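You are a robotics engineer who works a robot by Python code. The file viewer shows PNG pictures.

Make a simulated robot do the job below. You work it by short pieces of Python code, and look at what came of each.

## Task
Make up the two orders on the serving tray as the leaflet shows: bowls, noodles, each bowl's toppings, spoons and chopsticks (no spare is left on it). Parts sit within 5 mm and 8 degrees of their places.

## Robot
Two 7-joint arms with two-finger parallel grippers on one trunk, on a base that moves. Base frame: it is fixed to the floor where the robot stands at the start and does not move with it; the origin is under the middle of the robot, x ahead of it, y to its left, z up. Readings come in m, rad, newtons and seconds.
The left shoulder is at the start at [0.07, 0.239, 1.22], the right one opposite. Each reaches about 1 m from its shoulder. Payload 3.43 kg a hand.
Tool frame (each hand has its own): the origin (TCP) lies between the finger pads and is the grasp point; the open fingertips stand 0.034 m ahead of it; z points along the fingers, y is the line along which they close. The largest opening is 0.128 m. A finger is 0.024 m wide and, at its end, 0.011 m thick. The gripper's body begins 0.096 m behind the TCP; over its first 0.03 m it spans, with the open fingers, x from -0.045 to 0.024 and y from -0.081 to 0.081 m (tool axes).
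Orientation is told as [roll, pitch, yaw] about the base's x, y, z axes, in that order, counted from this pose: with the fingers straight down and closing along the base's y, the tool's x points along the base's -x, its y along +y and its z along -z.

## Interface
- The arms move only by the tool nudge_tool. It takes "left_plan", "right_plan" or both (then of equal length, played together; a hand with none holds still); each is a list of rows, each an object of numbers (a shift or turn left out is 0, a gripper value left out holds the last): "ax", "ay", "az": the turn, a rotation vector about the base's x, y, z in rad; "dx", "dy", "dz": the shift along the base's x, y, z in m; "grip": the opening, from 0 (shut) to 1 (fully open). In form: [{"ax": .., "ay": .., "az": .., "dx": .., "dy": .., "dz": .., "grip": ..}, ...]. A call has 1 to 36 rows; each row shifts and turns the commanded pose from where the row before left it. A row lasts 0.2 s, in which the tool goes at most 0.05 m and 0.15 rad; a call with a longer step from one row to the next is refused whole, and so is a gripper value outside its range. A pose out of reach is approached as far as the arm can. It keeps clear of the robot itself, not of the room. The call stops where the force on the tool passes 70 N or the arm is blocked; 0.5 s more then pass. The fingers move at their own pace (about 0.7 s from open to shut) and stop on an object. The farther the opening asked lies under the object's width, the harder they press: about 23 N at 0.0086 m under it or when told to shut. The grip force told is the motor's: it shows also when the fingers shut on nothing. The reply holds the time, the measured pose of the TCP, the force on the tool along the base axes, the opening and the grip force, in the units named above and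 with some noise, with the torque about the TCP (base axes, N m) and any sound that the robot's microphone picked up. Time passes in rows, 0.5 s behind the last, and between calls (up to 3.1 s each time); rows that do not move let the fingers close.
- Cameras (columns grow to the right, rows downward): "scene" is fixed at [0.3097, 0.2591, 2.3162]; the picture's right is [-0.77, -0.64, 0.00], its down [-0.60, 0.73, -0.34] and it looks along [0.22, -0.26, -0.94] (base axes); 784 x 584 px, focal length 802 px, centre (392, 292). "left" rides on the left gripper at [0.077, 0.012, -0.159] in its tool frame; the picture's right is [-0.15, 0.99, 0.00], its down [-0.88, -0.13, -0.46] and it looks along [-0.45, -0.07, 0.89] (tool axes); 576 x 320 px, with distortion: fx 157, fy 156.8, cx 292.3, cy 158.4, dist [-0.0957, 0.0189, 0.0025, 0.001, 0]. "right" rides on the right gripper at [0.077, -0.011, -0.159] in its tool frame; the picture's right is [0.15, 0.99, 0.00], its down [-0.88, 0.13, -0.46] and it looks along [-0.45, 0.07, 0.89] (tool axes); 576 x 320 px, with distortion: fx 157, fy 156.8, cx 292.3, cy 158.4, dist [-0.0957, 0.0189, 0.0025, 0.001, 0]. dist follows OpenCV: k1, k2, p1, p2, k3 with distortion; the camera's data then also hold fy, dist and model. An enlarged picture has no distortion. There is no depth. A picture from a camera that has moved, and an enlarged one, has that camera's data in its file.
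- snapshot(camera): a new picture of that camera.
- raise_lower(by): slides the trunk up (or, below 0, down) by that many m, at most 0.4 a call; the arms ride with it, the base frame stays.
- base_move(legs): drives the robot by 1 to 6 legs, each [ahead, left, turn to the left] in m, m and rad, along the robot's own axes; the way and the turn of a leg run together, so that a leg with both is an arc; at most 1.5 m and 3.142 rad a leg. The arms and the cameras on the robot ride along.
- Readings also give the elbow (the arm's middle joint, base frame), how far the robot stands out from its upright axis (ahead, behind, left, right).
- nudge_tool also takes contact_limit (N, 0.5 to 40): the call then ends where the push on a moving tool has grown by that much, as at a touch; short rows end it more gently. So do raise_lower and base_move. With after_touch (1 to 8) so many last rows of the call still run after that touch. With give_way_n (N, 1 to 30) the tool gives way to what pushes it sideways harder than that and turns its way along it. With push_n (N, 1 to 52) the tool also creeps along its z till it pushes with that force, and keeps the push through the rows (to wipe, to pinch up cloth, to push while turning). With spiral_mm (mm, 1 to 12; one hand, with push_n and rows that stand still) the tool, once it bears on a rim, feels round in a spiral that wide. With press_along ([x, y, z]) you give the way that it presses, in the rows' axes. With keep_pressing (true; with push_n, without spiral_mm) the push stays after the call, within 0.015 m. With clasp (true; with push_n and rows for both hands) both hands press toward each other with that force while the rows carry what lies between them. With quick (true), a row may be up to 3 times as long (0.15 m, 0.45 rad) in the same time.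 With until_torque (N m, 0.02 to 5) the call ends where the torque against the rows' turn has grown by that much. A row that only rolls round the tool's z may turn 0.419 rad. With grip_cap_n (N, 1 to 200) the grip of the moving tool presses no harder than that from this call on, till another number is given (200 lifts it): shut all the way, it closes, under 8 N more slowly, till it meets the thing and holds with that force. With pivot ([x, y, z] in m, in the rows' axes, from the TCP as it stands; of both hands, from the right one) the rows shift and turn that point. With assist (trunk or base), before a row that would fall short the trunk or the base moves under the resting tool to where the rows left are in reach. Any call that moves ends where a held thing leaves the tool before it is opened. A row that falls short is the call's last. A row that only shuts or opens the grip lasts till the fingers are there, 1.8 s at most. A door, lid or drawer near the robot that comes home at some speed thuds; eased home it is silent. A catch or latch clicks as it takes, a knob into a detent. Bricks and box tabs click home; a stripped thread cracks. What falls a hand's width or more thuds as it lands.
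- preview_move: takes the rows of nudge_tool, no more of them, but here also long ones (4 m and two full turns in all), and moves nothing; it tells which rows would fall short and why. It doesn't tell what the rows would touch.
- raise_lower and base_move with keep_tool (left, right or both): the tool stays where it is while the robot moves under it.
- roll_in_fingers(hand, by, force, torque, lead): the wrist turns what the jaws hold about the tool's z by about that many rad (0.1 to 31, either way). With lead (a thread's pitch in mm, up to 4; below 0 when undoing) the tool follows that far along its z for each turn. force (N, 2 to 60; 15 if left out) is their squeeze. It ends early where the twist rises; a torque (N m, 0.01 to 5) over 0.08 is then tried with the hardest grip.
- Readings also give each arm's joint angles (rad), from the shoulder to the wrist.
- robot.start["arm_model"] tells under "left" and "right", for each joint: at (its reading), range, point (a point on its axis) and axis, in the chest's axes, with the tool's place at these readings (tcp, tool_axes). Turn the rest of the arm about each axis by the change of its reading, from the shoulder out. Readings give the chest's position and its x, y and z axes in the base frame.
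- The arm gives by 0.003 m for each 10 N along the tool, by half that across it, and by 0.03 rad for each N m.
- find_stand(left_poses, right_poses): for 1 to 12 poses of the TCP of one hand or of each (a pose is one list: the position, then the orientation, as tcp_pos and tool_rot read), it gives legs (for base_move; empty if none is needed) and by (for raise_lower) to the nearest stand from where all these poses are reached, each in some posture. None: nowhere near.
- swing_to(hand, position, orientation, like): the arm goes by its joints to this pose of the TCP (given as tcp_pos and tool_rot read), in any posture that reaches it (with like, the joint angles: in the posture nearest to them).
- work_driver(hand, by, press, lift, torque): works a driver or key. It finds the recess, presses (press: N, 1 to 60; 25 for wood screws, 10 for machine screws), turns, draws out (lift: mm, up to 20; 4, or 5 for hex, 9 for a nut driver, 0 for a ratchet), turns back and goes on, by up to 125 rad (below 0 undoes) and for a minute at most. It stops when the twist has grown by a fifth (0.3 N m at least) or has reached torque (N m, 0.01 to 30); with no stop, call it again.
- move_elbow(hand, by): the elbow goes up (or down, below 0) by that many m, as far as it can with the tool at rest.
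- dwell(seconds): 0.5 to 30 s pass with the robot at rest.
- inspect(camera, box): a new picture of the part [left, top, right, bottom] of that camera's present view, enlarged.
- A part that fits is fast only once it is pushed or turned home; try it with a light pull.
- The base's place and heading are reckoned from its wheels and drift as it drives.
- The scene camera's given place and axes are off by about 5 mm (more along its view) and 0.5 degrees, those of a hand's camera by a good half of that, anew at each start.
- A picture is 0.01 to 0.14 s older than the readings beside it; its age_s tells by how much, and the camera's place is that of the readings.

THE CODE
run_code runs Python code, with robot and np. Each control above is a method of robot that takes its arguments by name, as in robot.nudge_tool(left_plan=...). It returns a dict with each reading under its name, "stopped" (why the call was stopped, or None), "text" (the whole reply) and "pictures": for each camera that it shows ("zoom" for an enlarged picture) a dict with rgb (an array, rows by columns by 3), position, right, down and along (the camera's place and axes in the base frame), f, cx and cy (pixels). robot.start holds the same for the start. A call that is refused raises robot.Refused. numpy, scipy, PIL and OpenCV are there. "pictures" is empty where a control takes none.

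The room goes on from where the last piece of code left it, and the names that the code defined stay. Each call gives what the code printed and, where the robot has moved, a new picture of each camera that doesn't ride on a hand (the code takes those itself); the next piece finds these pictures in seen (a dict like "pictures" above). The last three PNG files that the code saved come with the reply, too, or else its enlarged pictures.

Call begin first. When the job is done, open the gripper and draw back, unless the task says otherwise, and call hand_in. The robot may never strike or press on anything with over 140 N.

Request:
begin()

```text
The code runs in /workdir/runs/start0.
time: 0.0
left_tcp_pos: [0.6081, -0.0541, 1.1269]
left_tool_rot: [0.003, 0.0, 0.002]
left_ft_force: [-0.3, 0.2, -0.2]
left_ft_torque: [0.02, -0.01, 0.01]
left_opening: 0.1282
left_gripper_force: 0.0
left_joint angles: [1.607, 0.087, -1.211, 1.417, 1.55, -1.932, 1.333]
left_elbow: [0.4999, 0.2402, 1.2483]
right_tcp_pos: [0.3823, -0.467, 1.1708]
right_tool_rot: [0.001, 0.003, 0.001]
right_ft_force: [-0.7, 0.6, 0.2]
right_ft_torque: [-0.01, 0.0, 0.04]
right_opening: 0.1278
right_gripper_force: 0.0
right_joint angles: [0.134, 2.135, 0.014, 2.161, -1.014, 1.395, -2.637]
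right_elbow: [0.0722, -0.5986, 1.4499]
trunk travel left (down, up): [-0.7, 0.24]
robot x, y, heading: [-0.0017, -0.0017, -0.001]
stands out: [0.657, 0.299, 0.321, 0.692]
chest position: [0.0038, -0.0028, 1.2191]
chest axes: [[1.0, 0.0, -0.0034], [0.0, 1.0, 0.0019], [0.0034, -0.0019, 1.0]]
at 0 s; pictures: scene
```

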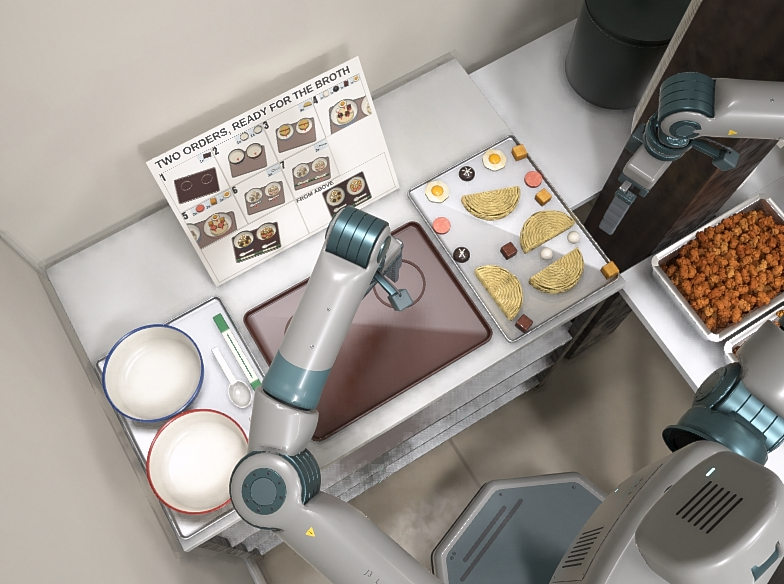

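```python
from PIL import Image
import cv2, json
print(robot.start.keys())
print({k:v for k,v in robot.start['pictures']['scene'].items() if k!='rgb'})
print(robot.start['arm_model'])
r=robot.inspect(camera='scene',box=[140,50,410,290])
print(r['text'])
Image.fromarray(r['pictures']['zoom']['rgb']).save('a.png')
```

```text
dict_keys(['stopped', 'text', 'time', 'left_tcp_pos', 'left_tool_rot', 'left_ft_force', 'left_ft_torque', 'left_opening', 'left_gripper_force', 'left_joint angles', 'left_elbow', 'right_tcp_pos', 'right_tool_rot', 'right_ft_force', 'right_ft_torque', 'right_opening', 'right_gripper_force', 'right_joint angles', 'right_elbow', 'trunk travel left (down, up)', 'robot x, y, heading', 'stands out', 'chest position', 'chest axes', 'pictures', 'arm_model'])
{'position': array([0.3097, 0.2591, 2.3162]), 'right': array([-0.7725, -0.635 ,  0.    ]), 'down': array([-0.5972,  0.7264, -0.3401]), 'along': array([ 0.216 , -0.2627, -0.9404]), 'f': 802.3, 'cx': 392.0, 'cy': 292.0, 'age_s': 0.102}
{'left': {'at': [1.6078, 0.08762, -1.21213, 1.41738, 1.55003, -1.93278, 1.33326], 'range': [[-1.15192, 2.96706], [-0.40143, 2.56563], [-2.56563, 2.56563], [0.03491, 2.51327], [-2.86234, 2.86234], [-2.00713, 2.00713], [-3.00197, 3.00197]], 'point': [[0.0659, 0.1657, 0.0003], [0.0659, 0.2418, 0.0001], [0.1938, 0.2531, 0.0053], [0.4945, 0.2489, 0.0289], [0.5499, 0.1586, 0.067], [0.6, -0.0492, 0.1489], [0.6003, -0.0493, 0.0939]], 'axis': [[0.0, -1.0, 0.0019], [-0.0404, 0.0019, 0.9992], [-0.9953, -0.0876, -0.0401], [0.0686, -0.3516, -0.9337], [-0.219, 0.9077, -0.3579], [-0.9717, -0.2363, -0.0046], [-0.0054, 0.0028, 1.0]], 'slides': [False, False, False, False, False, False, False], 'tcp': [0.6013, -0.0498, -0.0871], 'tool_axes': [[-1.0, -0.001, -0.0054], [-0.001, 1.0, -0.0028], [0.0054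, -0.0028, -1.0]]}, 'right': {'at': [0.13439, 2.13471, 0.01361, 2.16124, -1.01491, 1.39399, -2.63632], 'range': [[-1.15192, 2.96706], [-0.40143, 2.56563], [-2.56563, 2.56563], [0.03491, 2.51327], [-2.86234, 2.86234], [-2.00713, 2.00713], [-3.00197, 3.00197]], 'point': [[0.0659, -0.1609, 0.0009], [0.0659, -0.2371, 0.001], [0.0564, -0.3456, 0.0693], [0.0667, -0.5985, 0.2334], [0.1756, -0.5699, 0.2319], [0.3729, -0.4609, 0.1925], [0.3733, -0.4611, 0.1375]], 'axis': [[0.0, -1.0, 0.0019], [-0.9905, -0.0003, -0.1373], [-0.0734, -0.8442, 0.531], [-0.1294, 0.536, 0.8342], [0.8623, 0.4762, -0.1722], [-0.4842, 0.875, -0.0047], [0.0055, -0.0023, -1.0]], 'slides': [False, False, False, False, False, False, False], 'tcp': [0.3743, -0.4615, -0.0435], 'tool_axes': [[-1.0, -0.0002, -0.0055], [-0.0002, 1.0, -0.0023], [0.0055, -0.0023, -1.0]]}}
2.43 times; it has an f, cx and cy of its own
at 0 s; pictures: a.png
```

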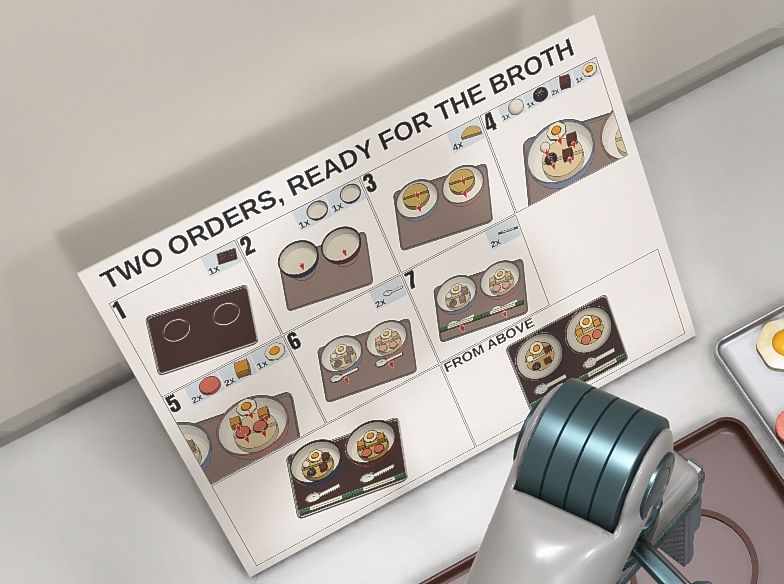

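```python
def save(p,name,scale=1):
    im=Image.fromarray(p['rgb'] if isinstance(p,dict) else p)
    if scale!=1: im=im.resize((int(im.width*scale),int(im.height*scale)),Image.LANCZOS)
    im.save(name)
r=robot.snapshot(camera='left'); print(r['text']); print({k:v for k,v in r['pictures']['left'].items() if k!='rgb'}); save(r['pictures']['left'],'l.png',2)
r=robot.snapshot(camera='right'); save(r['pictures']['right'],'r.png',2)
r=robot.inspect(camera='scene',box=[400,120,640,350]); save(r['pictures']['zoom'],'z.png')
```

```text
taken
{'position': array([ 0.5323, -0.0431,  1.2872]), 'right': array([0.1443, 0.9896, 0.0019]), 'down': array([ 0.8815, -0.1294,  0.4541]), 'along': array([ 0.4496, -0.0639, -0.8909]), 'f': 157.0, 'cx': 292.3, 'cy': 158.4, 'fy': 156.8, 'dist': array([-0.0957,  0.0189,  0.0025,  0.001 ,  0.    ]), 'model': 'radial', 'age_s': 0.036}
at 0 s; pictures: l.png, r.png, z.png
```

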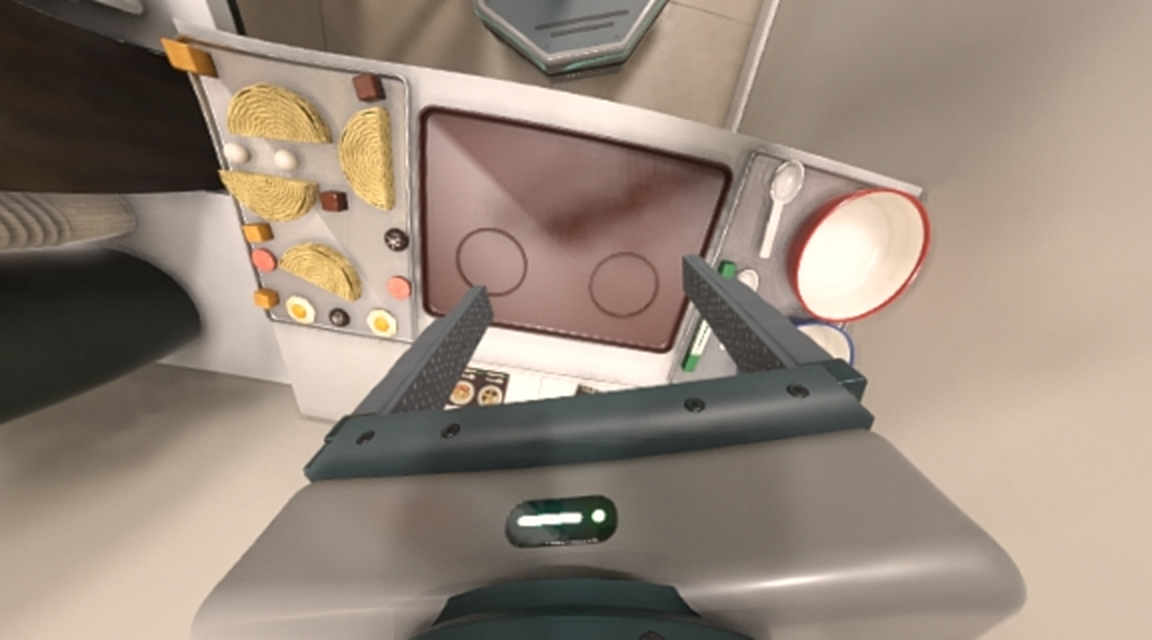

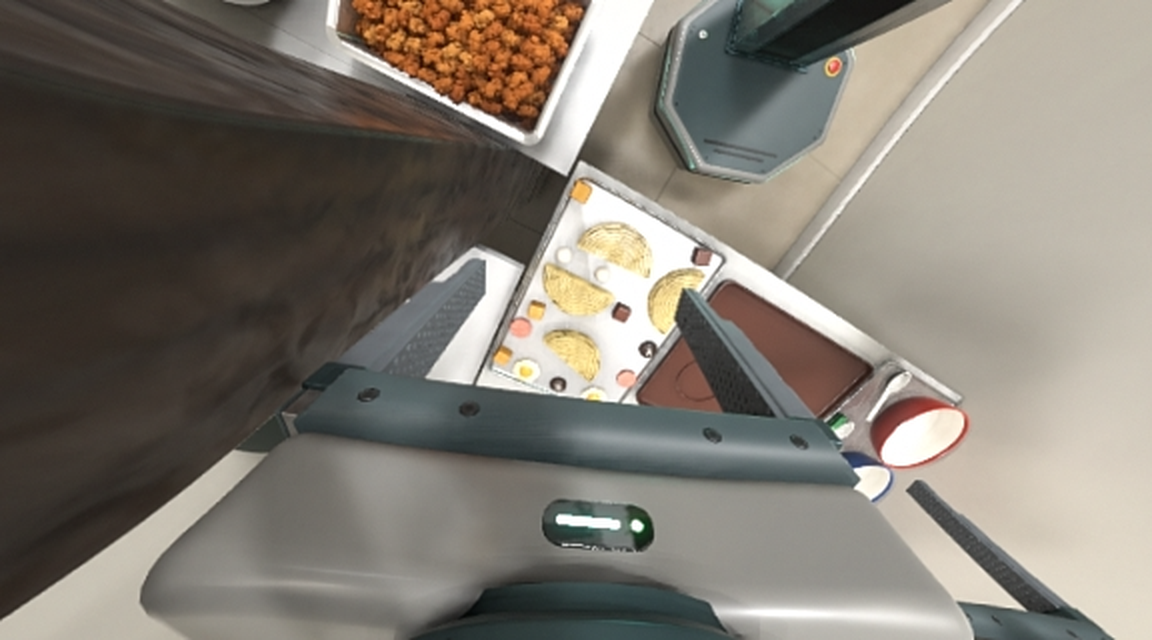

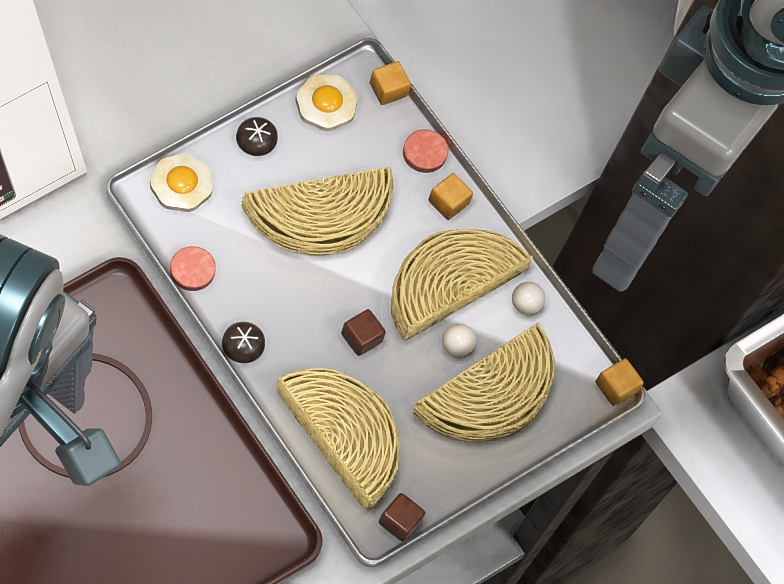

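```python
r=robot.inspect(camera='scene',box=[270,60,390,150]); print(r['text']);save(r['pictures']['zoom'],'a.png',1.5)
r=robot.inspect(camera='scene',box=[175,175,295,265]); save(r['pictures']['zoom'],'b.png',1.5)
r=robot.inspect(camera='scene',box=[270,140,390,230]); save(r['pictures']['zoom'],'c.png',1.5)
```

```text
6.49 times; it has an f, cx and cy of its own
at 0 s; pictures: a.png, b.png, c.png
```

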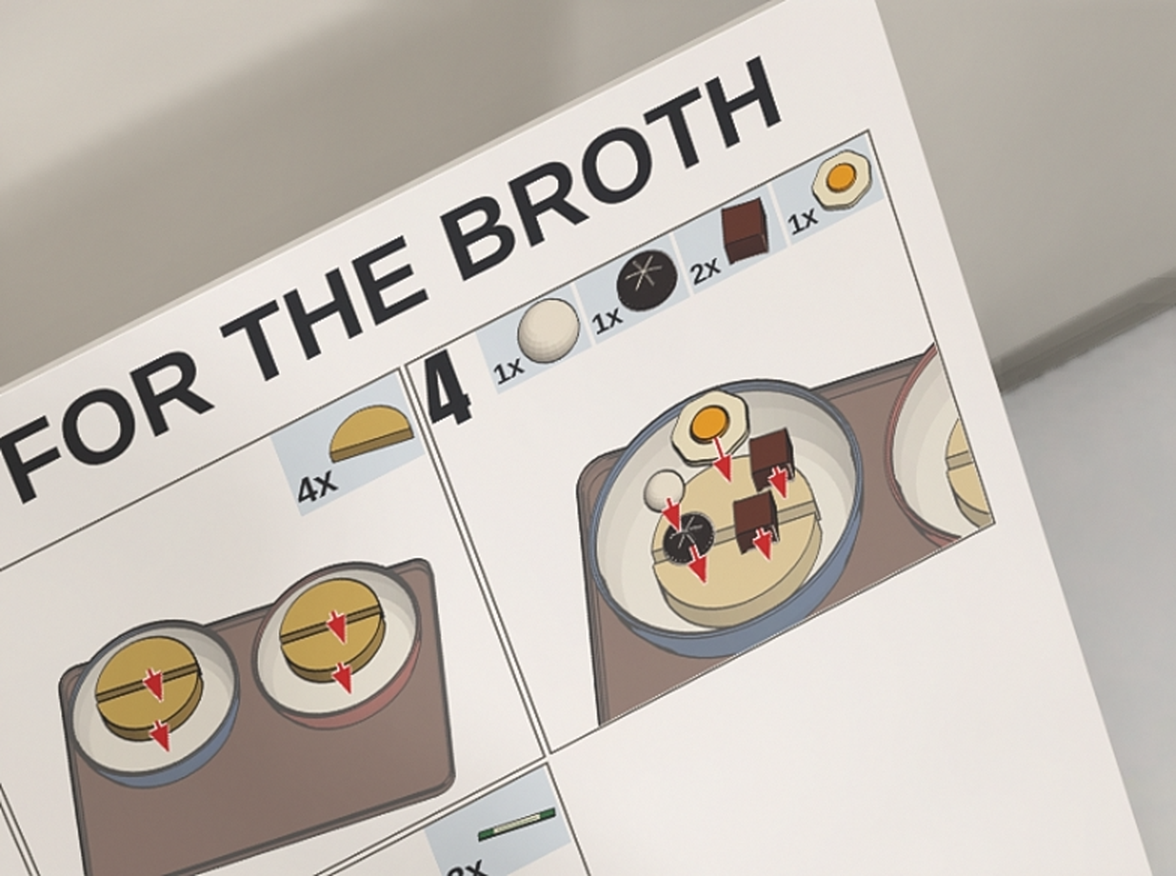

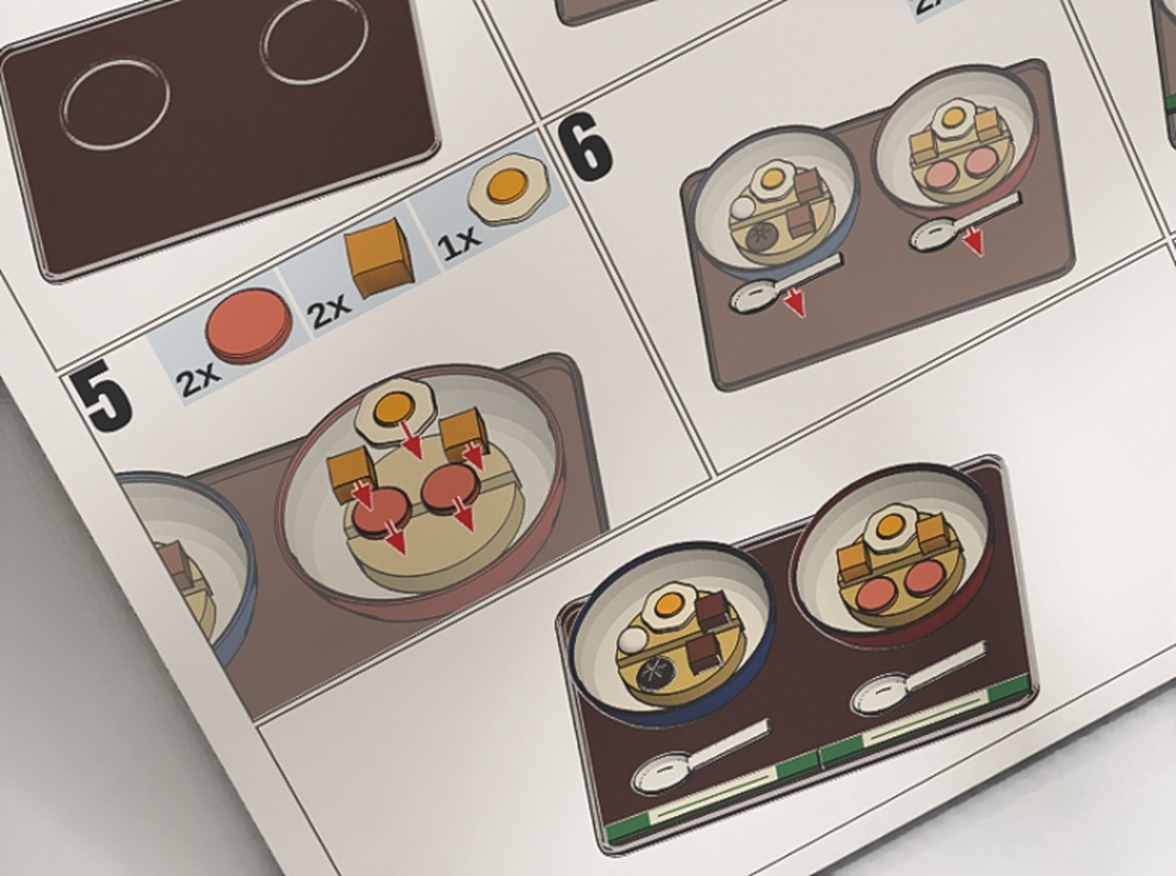

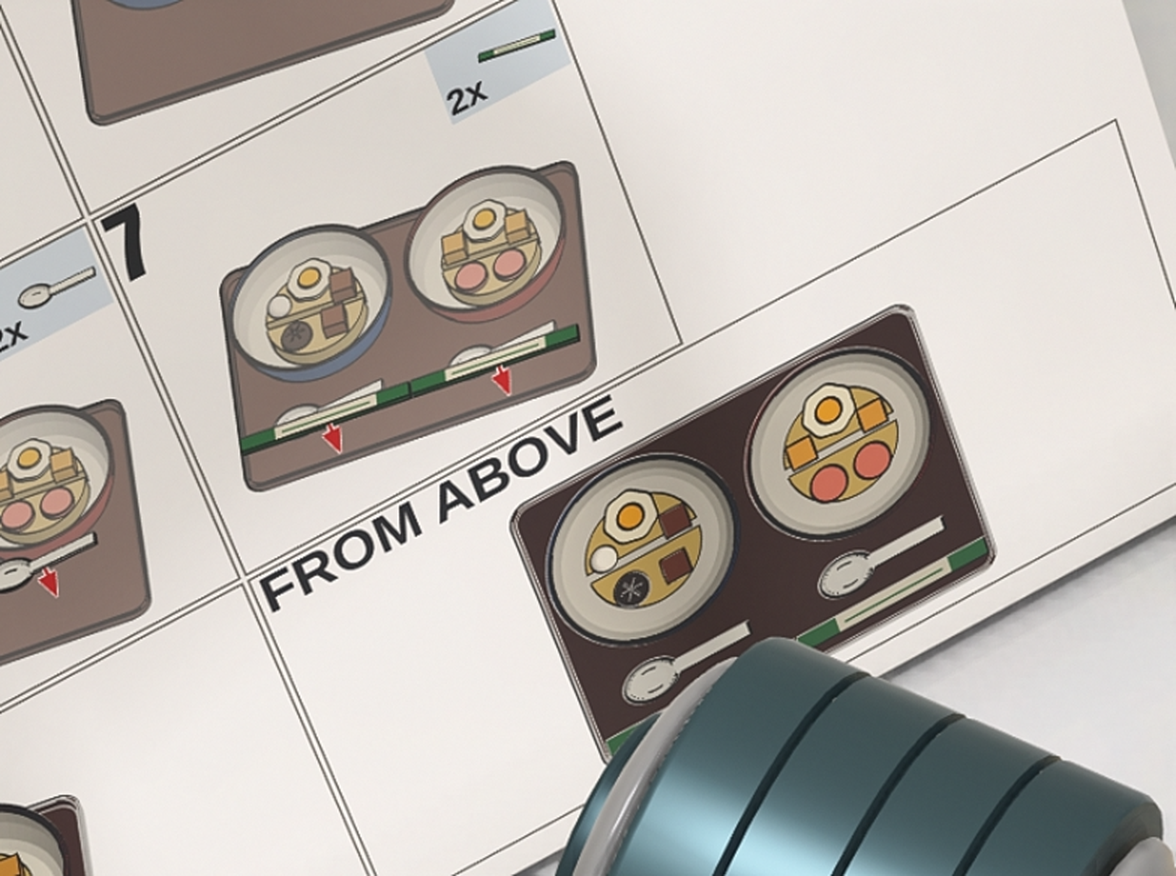

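```python
import time
from scipy.spatial.transform import Rotation as Rot
def ray(p,u,v):
    if 'dist' in p and p.get('dist') is not None:
        K=np.array([[p['f'],0,p['cx']],[0,p.get('fy',p['f']),p['cy']],[0,0,1]])
        x,y=cv2.undistortPointsIter(np.array([[[u,v]]],float),K,np.array(p['dist'],float),None,None,(3,100,1e-9))[0,0]
    else:
        x=(u-p['cx'])/p['f']; y=(v-p['cy'])/p.get('fy',p['f'])
    d=x*np.array(p['right'])+y*np.array(p['down'])+np.array(p['along'])
    return np.array(p['position']),d/np.linalg.norm(d)
def onz(p,u,v,z):
    o,d=ray(p,u,v); return o+d*(z-o[2])/d[2]
def proj(p,P):
    P=np.atleast_2d(np.array(P,float))-np.array(p['position'])
    X=P@np.array(p['right']);Y=P@np.array(p['down']);Z=P@np.array(p['along'])
    x=X/Z;y=Y/Z
    if 'dist' in p and p.get('dist') is not None:
        k1,k2,p1,p2,k3=p['dist'];r2=x*x+y*y;f=1+k1*r2+k2*r2**2+k3*r2**3
        x,y=x*f+2*p1*x*y+p2*(r2+2*x*x),y*f+p1*(r2+2*y*y)+2*p2*x*y
    return np.stack([x*p['f']+p['cx'],y*p.get('fy',p['f'])+p['cy']],1)
def tri(*obs):
    A=np.zeros((3,3));b=np.zeros(3);rs=[]
    for p,u,v in obs:
        o,d=ray(p,u,v);M=np.eye(3)-np.outer(d,d);A+=M;b+=M@o;rs.append((o,M))
    P=np.linalg.solve(A,b)
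    return P,[round(float(np.linalg.norm(M@(P-o))),4) for o,M in rs]
S0=robot.start['pictures']['scene']
L0=robot.snapshot(camera='left')['pictures']['left']
R0=robot.snapshot(camera='right')['pictures']['right']
np.set_printoptions(precision=4,suppress=True)
for n,s,l,rr in [('egg1',(436.5,191.5),(382,322),None),('egg2',(494.5,159),(299,310),(526,370)),('mush',(461.5,254.5),(396,239),(648,349)),('ring',(399,284),(492,261),None),('pink',(441.5,225.5),(399,287),(627,378)),('beef',(523.5,323),(368,86),(702,257)),('tofu',(610,269.5),(190,55),(580,190))]:
    obs=[(S0,*s),(L0,l[0]/2,l[1]/2)]
    if rr: obs.append((R0,rr[0]/2,rr[1]/2))
    print(n,*tri(*obs))
```

```text
egg1 [ 0.6912 -0.3488  0.9162] [0.0053, 0.0053]
egg2 [ 0.6674 -0.524   0.8583] [0.0155, 0.0074, 0.0091]
mush [ 0.591  -0.3125  0.853 ] [0.0141, 0.0097, 0.0067]
ring [ 0.5638 -0.0758  1.1856] [0.0061, 0.0061]
pink [ 0.6604 -0.3367  0.8539] [0.0143, 0.0093, 0.0066]
beef [ 0.4099 -0.2717  0.8625] [0.0137, 0.0108, 0.0056]
tofu [ 0.3436 -0.4694  0.8604] [0.0145, 0.0083, 0.0082]
at 0 s; pictures: none, as the robot has not moved
```

```python
for n,s in dict(tabFL=(40,268),tabNL=(185,552),tabNR=(628,280),tabFR=(455,58),trayFL=(243,312),trayFR=(417,220),trayNR=(495,335),trayNL=(318,442),leafBL=(218,286),leafBR=(399,187),blue=(153,373),red=(198,461)).items():
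    print(n,onz(S0,*s,0.84))
# board
print(onz(S0,568,358,0),onz(S0,620,305,0.4))
for n,s,l in [('leafTL',(146,161),None)]:
    for z in (1.0,1.05,1.1): print(z,onz(S0,146,161,z),onz(S0,359,57,z))
r=robot.inspect(camera='scene',box=[544,0,784,380]); save(r['pictures']['zoom'],'a.png',1.3)
r=robot.inspect(camera='scene',box=[70,280,340,560]); save(r['pictures']['zoom'],'b.png',1.3)
```

```text
tabFL [1.2187 0.2498 0.84  ]
tabNL [0.6213 0.4509 0.84  ]
tabNR [ 0.3061 -0.4675  0.84  ]
tabFR [ 0.888  -0.6612  0.84  ]
trayFL [0.8458 0.062  0.84  ]
trayFR [ 0.708 -0.305  0.84 ]
trayNR [ 0.4403 -0.211   0.84  ]
trayNL [0.5679 0.1586 0.84  ]
leafBL [0.9204 0.0538 0.84  ]
leafBR [ 0.7833 -0.3395  0.84  ]
blue [0.894  0.2588 0.84  ]
red [0.7137 0.3231 0.84  ]
[ 0.3035 -0.5595  0.    ] [ 0.2829 -0.6148  0.4   ]
1.0 [ 1.1284 -0.0185  1.    ] [ 0.9714 -0.4443  1.    ]
1.05 [ 1.0973 -0.0079  1.05  ] [ 0.9463 -0.4176  1.05  ]
1.1 [1.0662 0.0026 1.1   ] [ 0.9211 -0.3909  1.1   ]
at 0 s; pictures: a.png, b.png
```

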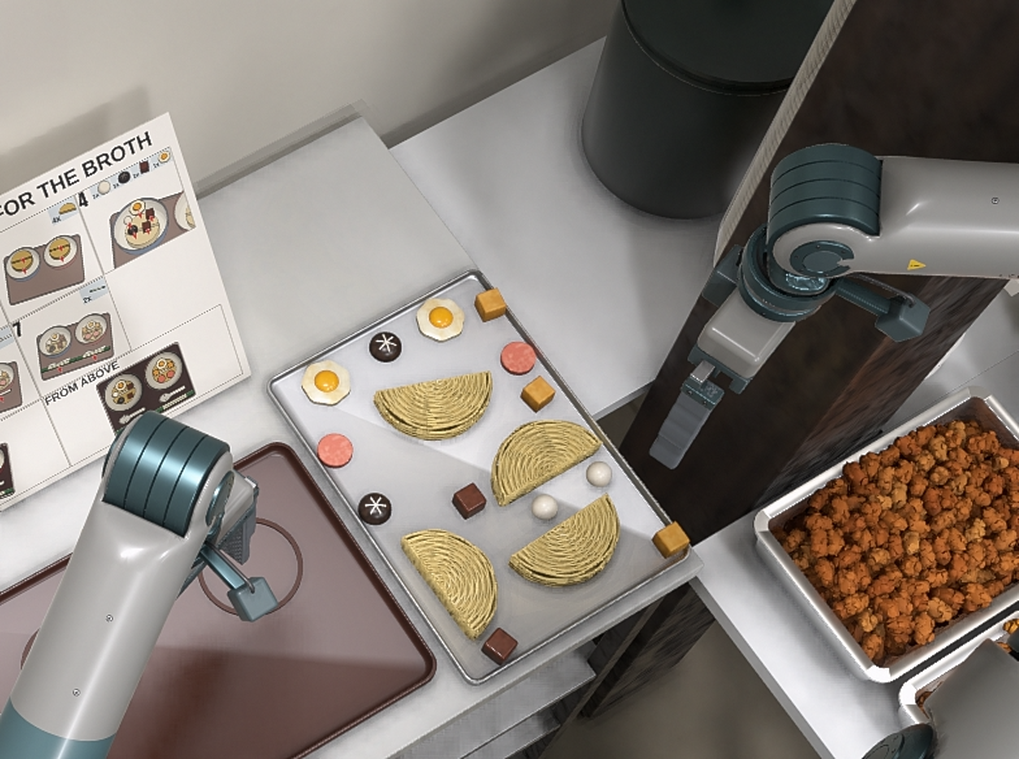

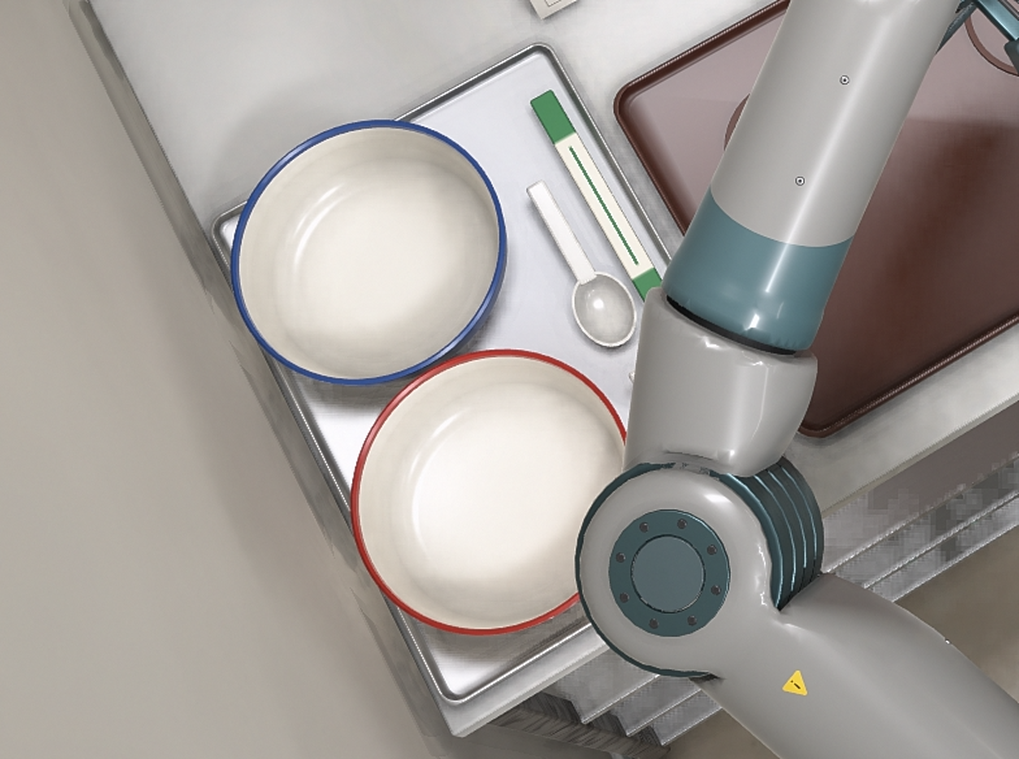

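```python
RB=np.diag([-1.,1.,-1.])
def rpy2R(r): return Rot.from_euler('xyz',r).as_matrix()@RB
def R2rpy(R): return Rot.from_matrix(R@RB.T).as_euler('xyz')
ST={}
def upd(r):
    for k,v in r.items():
        if k not in('pictures','text'): ST[k]=v
    return r
upd(robot.start)
def pose(h): return np.array(ST[h+'_tcp_pos'],float),rpy2R(ST[h+'_tool_rot'])
def brief(h):
    print(h,'t',ST['time'],'pos',np.array(ST[h+'_tcp_pos']),'rot',np.array(ST[h+'_tool_rot']),'F',ST[h+'_ft_force'],'T',ST[h+'_ft_torque'],'open',ST[h+'_opening'],'gf',ST[h+'_gripper_force'],'\n   elbow',ST[h+'_elbow'],'q',ST[h+'_joint angles'],'stop',ST.get('stopped'))
def rows_between(p0,R0,p1,R1,step=0.03,astep=0.1,grip=None,nmin=1):
    dp=np.array(p1)-p0; rv=Rot.from_matrix(R1@R0.T).as_rotvec()
    n=int(max(nmin,np.ceil(np.linalg.norm(dp)/step),np.ceil(np.linalg.norm(rv)/astep)))
    rows=[]
    for i in range(n):
        d=dict(dx=dp[0]/n,dy=dp[1]/n,dz=dp[2]/n,ax=rv[0]/n,ay=rv[1]/n,az=rv[2]/n)
        d={k:float(v) for k,v in d.items()}
        if grip is not None: d['grip']=float(grip)
        rows.append(d)
    return rows
def nudge(h,rows,**kw):
    r=upd(robot.nudge_tool(**{h+'_plan':rows},**kw))
    if r['stopped']: print('STOPPED:',r['stopped'])
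    for ln in r['text'].split('\n'):
        if any(w in ln.lower() for w in('sound','heard','thud','short','click','microph')): print('>>',ln)
    return r
def goto(h,p=None,R=None,step=0.03,astep=0.1,grip=None,**kw):
    p0,R0=pose(h)
    p=p0 if p is None else np.array(p,float); R=R0 if R is None else (rpy2R(R) if np.ndim(R)==1 else R)
    rows=rows_between(p0,R0,p,R,step,astep,grip)
    while rows:
        r=nudge(h,rows[:36],**kw); rows=rows[36:]
        if r['stopped']: break
    return r
r=goto('left',[0.42,0.03,1.13],[0,0,0]); print(r['text']); print(r['pictures'].keys())
```

```text
time: 2.8
left_tcp_pos: [0.4207, 0.0316, 1.1307]
left_tool_rot: [0.003, 0.0, 0.002]
left_ft_force: [-0.3, 0.1, 0.0]
left_ft_torque: [-0.02, 0.02, -0.02]
left_opening: 0.1282
left_gripper_force: 0.0
left_joint angles: [1.799, 0.367, -1.365, 2.143, 1.909, -1.691, 1.82]
left_elbow: [0.4706, 0.3625, 1.3176]
right_tcp_pos: [0.3824, -0.4667, 1.1706]
right_tool_rot: [0.001, 0.003, 0.001]
right_ft_force: [-0.2, -0.3, -0.3]
right_ft_torque: [-0.02, 0.0, 0.0]
right_opening: 0.1278
right_gripper_force: 0.1
right_joint angles: [0.133, 2.136, 0.017, 2.157, -1.011, 1.396, -2.639]
right_elbow: [0.0712, -0.5985, 1.4518]
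left joints allow a turn about the tool's z of: [4.887, -2.094]
trunk travel left (down, up): [-0.7, 0.24]
robot x, y, heading: [-0.0017, -0.0017, -0.001]
stands out: [0.548, 0.299, 0.431, 0.691]
chest position: [0.0033, -0.0019, 1.2181]
chest axes: [[1.0, 0.0, -0.003], [0.0, 1.0, 0.0015], [0.003, -0.0015, 1.0]]
dict_keys([])
at 3 s; pictures: scene
```

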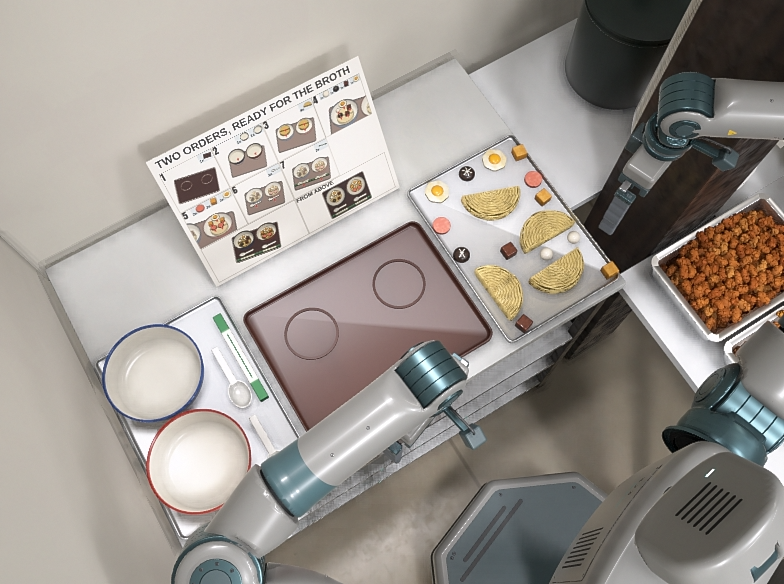

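```python
ZA=[robot.inspect(camera='scene',box=[290,145,400,227])['pictures']['zoom'] for i in range(4)]
print({k:v for k,v in ZA[0].items() if k!='rgb'})
avg=np.mean([z['rgb'].astype(float) for z in ZA],0).astype(np.uint8)
save(avg,'a.png',1.5)
r=robot.snapshot(camera='left'); L1=r['pictures']['left']; save(L1,'l.png',2)
r=robot.inspect(camera='scene',box=[70,280,370,520]); save(r['pictures']['zoom'],'b.png',1.3)
```

```text
{'position': array([0.3097, 0.2591, 2.3162]), 'right': array([-0.7725, -0.635 ,  0.    ]), 'down': array([-0.5972,  0.7264, -0.3401]), 'along': array([ 0.216 , -0.2627, -0.9404]), 'f': 5713.7, 'cx': 726.7, 'cy': 1046.9, 'age_s': 0.09}
at 3 s; pictures: a.png, l.png, b.png
```

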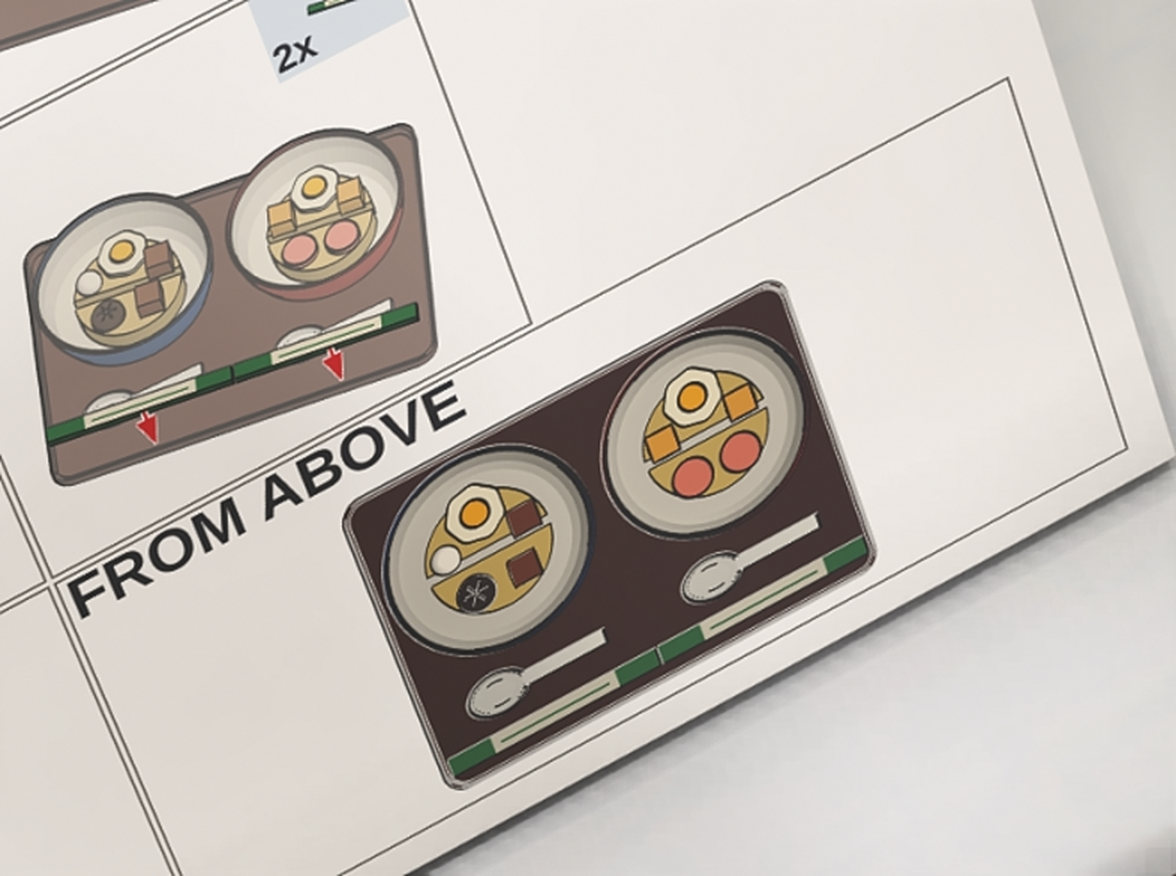

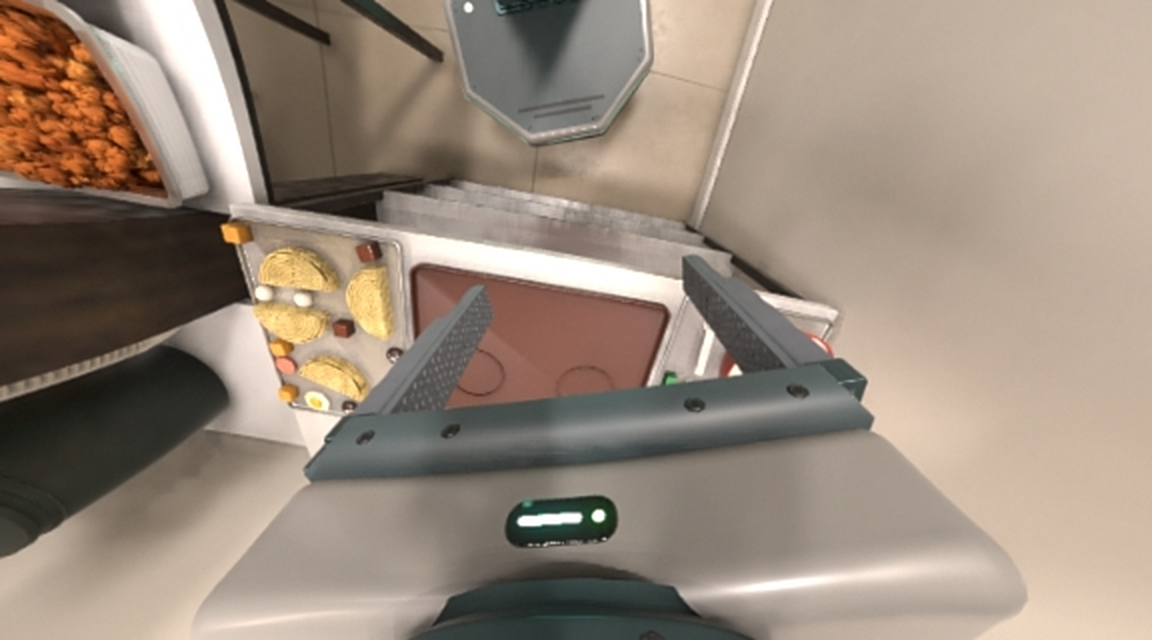

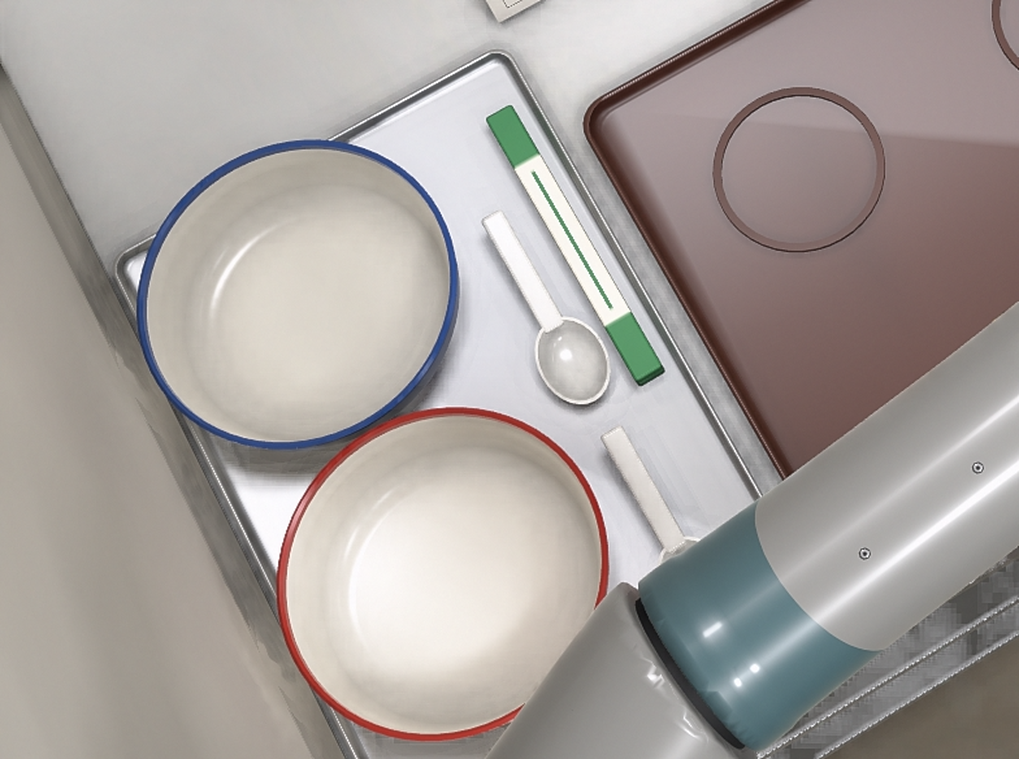

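```python
YAW=-0.325
LOG=[]
def shot(h,box=None,name=None,scale=1):
    if box is None:
        r=robot.snapshot(camera=h); p=r['pictures'][h]
    else:
        r=robot.inspect(camera=h,box=list(map(int,box))); p=r['pictures']['zoom']
    p=dict(p); p['cam']=h; p['box']=box
    if h!='scene': p['tcp'],p['R']=pose(h)
    LOG.append(p); p['id']=len(LOG)-1
    if name: save(p,name,scale)
    return p
r=goto('left',[0.70,0.08,1.08],[0,0,YAW]); brief('left')
p=shot('left',None,'l.png',2)
p=shot('left',[290,60,490,200],'z.png',2); print({k:v for k,v in p.items() if k!='rgb'},p['rgb'].shape)
```

```text
left t 5.6 pos [0.6974 0.0797 1.0806] rot [-0.008  0.001 -0.327] F [0.1, 0.0, 0.0] T [0.07, 0.0, -0.02] open 0.1282 gf 0.1 
   elbow [0.4854, 0.3435, 1.261] q [1.651, 0.319, -1.435, 1.302, 1.606, -1.738, 0.663] stop None
{'position': array([0.6286, 0.1152, 1.2398]), 'right': array([ 0.4582,  0.8889, -0.0076]), 'down': array([ 0.7924, -0.4045,  0.4565]), 'along': array([ 0.4026, -0.2151, -0.8897]), 'f': 315.2, 'cx': 64.9, 'cy': 227.5, 'age_s': 0.022, 'cam': 'left', 'box': [290, 60, 490, 200], 'tcp': array([0.6974, 0.0797, 1.0806]), 'R': array([[-0.947 ,  0.3212, -0.0035],
       [ 0.3212,  0.947 , -0.0073],
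       [ 0.001 , -0.008 , -1.    ]]), 'id': 1} (320, 576, 3)
at 6 s; pictures: scene, l.png, z.png
```

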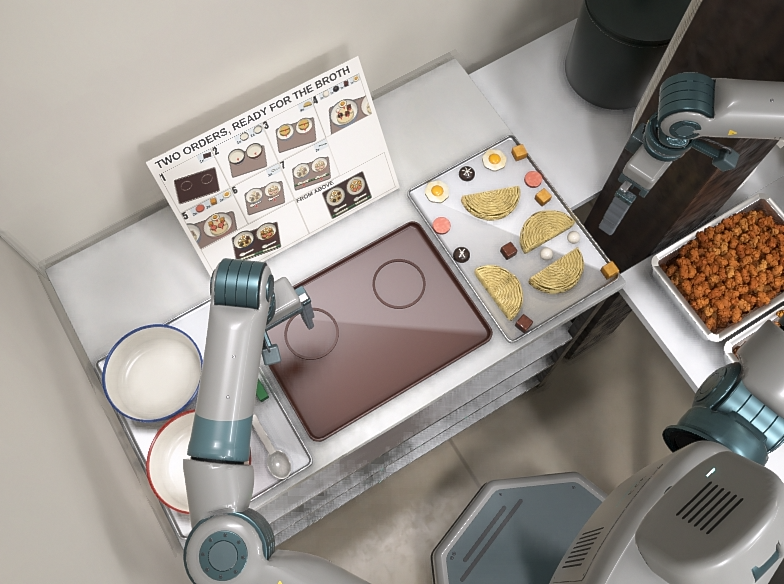

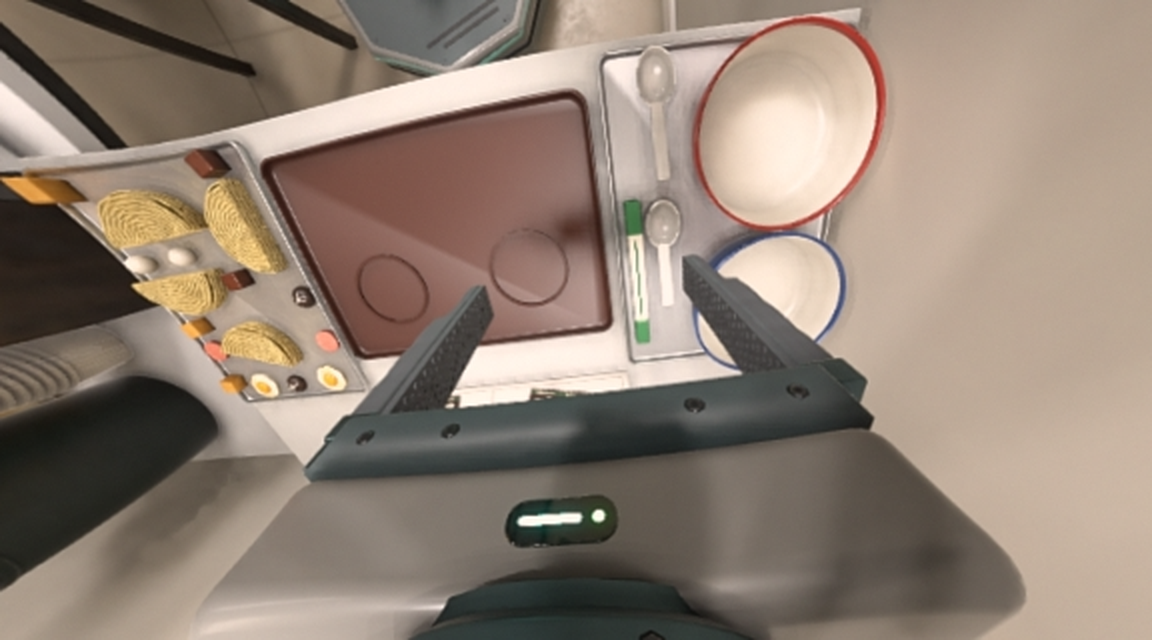

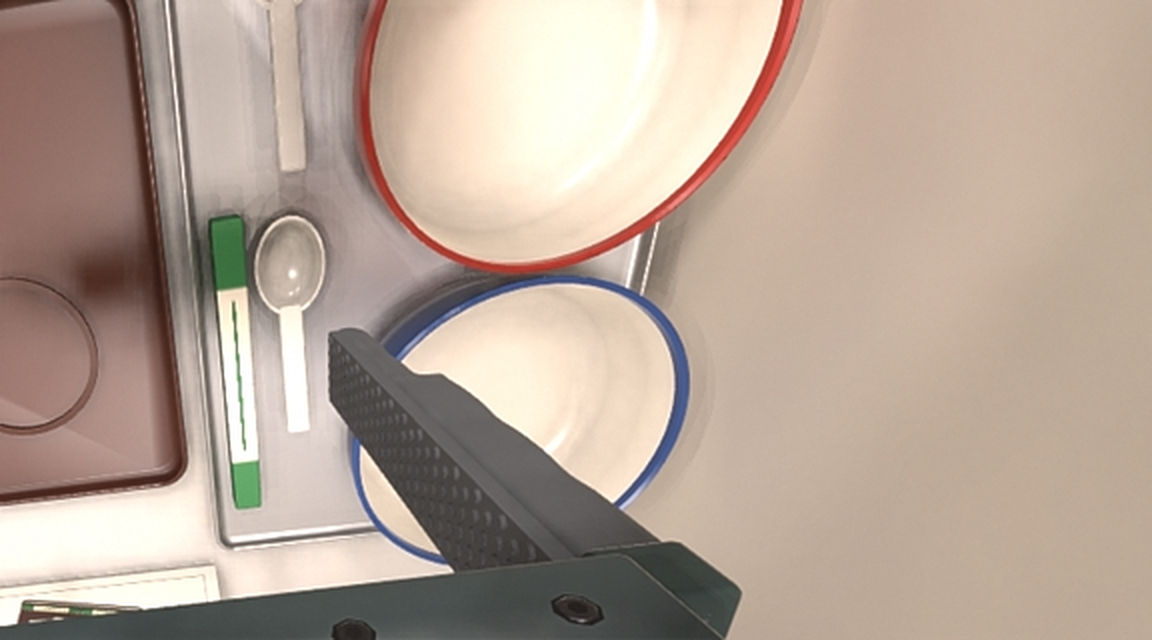

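```python
def zoomat(h,P,w,name=None,scale=1):
    # enlarged picture centred on the base-frame point P, w px wide in the plain view
    if h=='scene':
        u,v=proj(S0,P)[0]; hh=w*584/784; W,H=784,584
    else:
        p=robot.snapshot(camera=h)['pictures'][h]; u,v=proj(p,P)[0]; hh=w*320/576; W,H=576,320
    u=np.clip(u,w/2,W-w/2); v=np.clip(v,hh/2,H-hh/2)
    return shot(h,[round(u-w/2),round(v-hh/2),round(u+w/2),round(v+hh/2)],name,scale)
r=goto('left',[0.66,-0.08,0.98],[0,0,YAW]); brief('left')
p=shot('left',None,'l.png',2)
P=onz(S0,241,357,0.855);print(P)
p=zoomat('left',P,150,'z.png',2)
p=zoomat('scene',P,140,'s.png',1.3)
```

```text
left t 7.7 pos [ 0.66   -0.0797  0.9794] rot [ 0.006  0.003 -0.329] F [0.8, -0.4, -0.3] T [0.02, 0.01, -0.02] open 0.1282 gf 0.0 
   elbow [0.4971, 0.2187, 1.2091] q [1.539, 0.03, -1.52, 1.215, 1.518, -1.609, 0.855] stop None
[0.7822 0.1318 0.855 ]
at 8 s; pictures: scene, l.png, z.png, s.png
```

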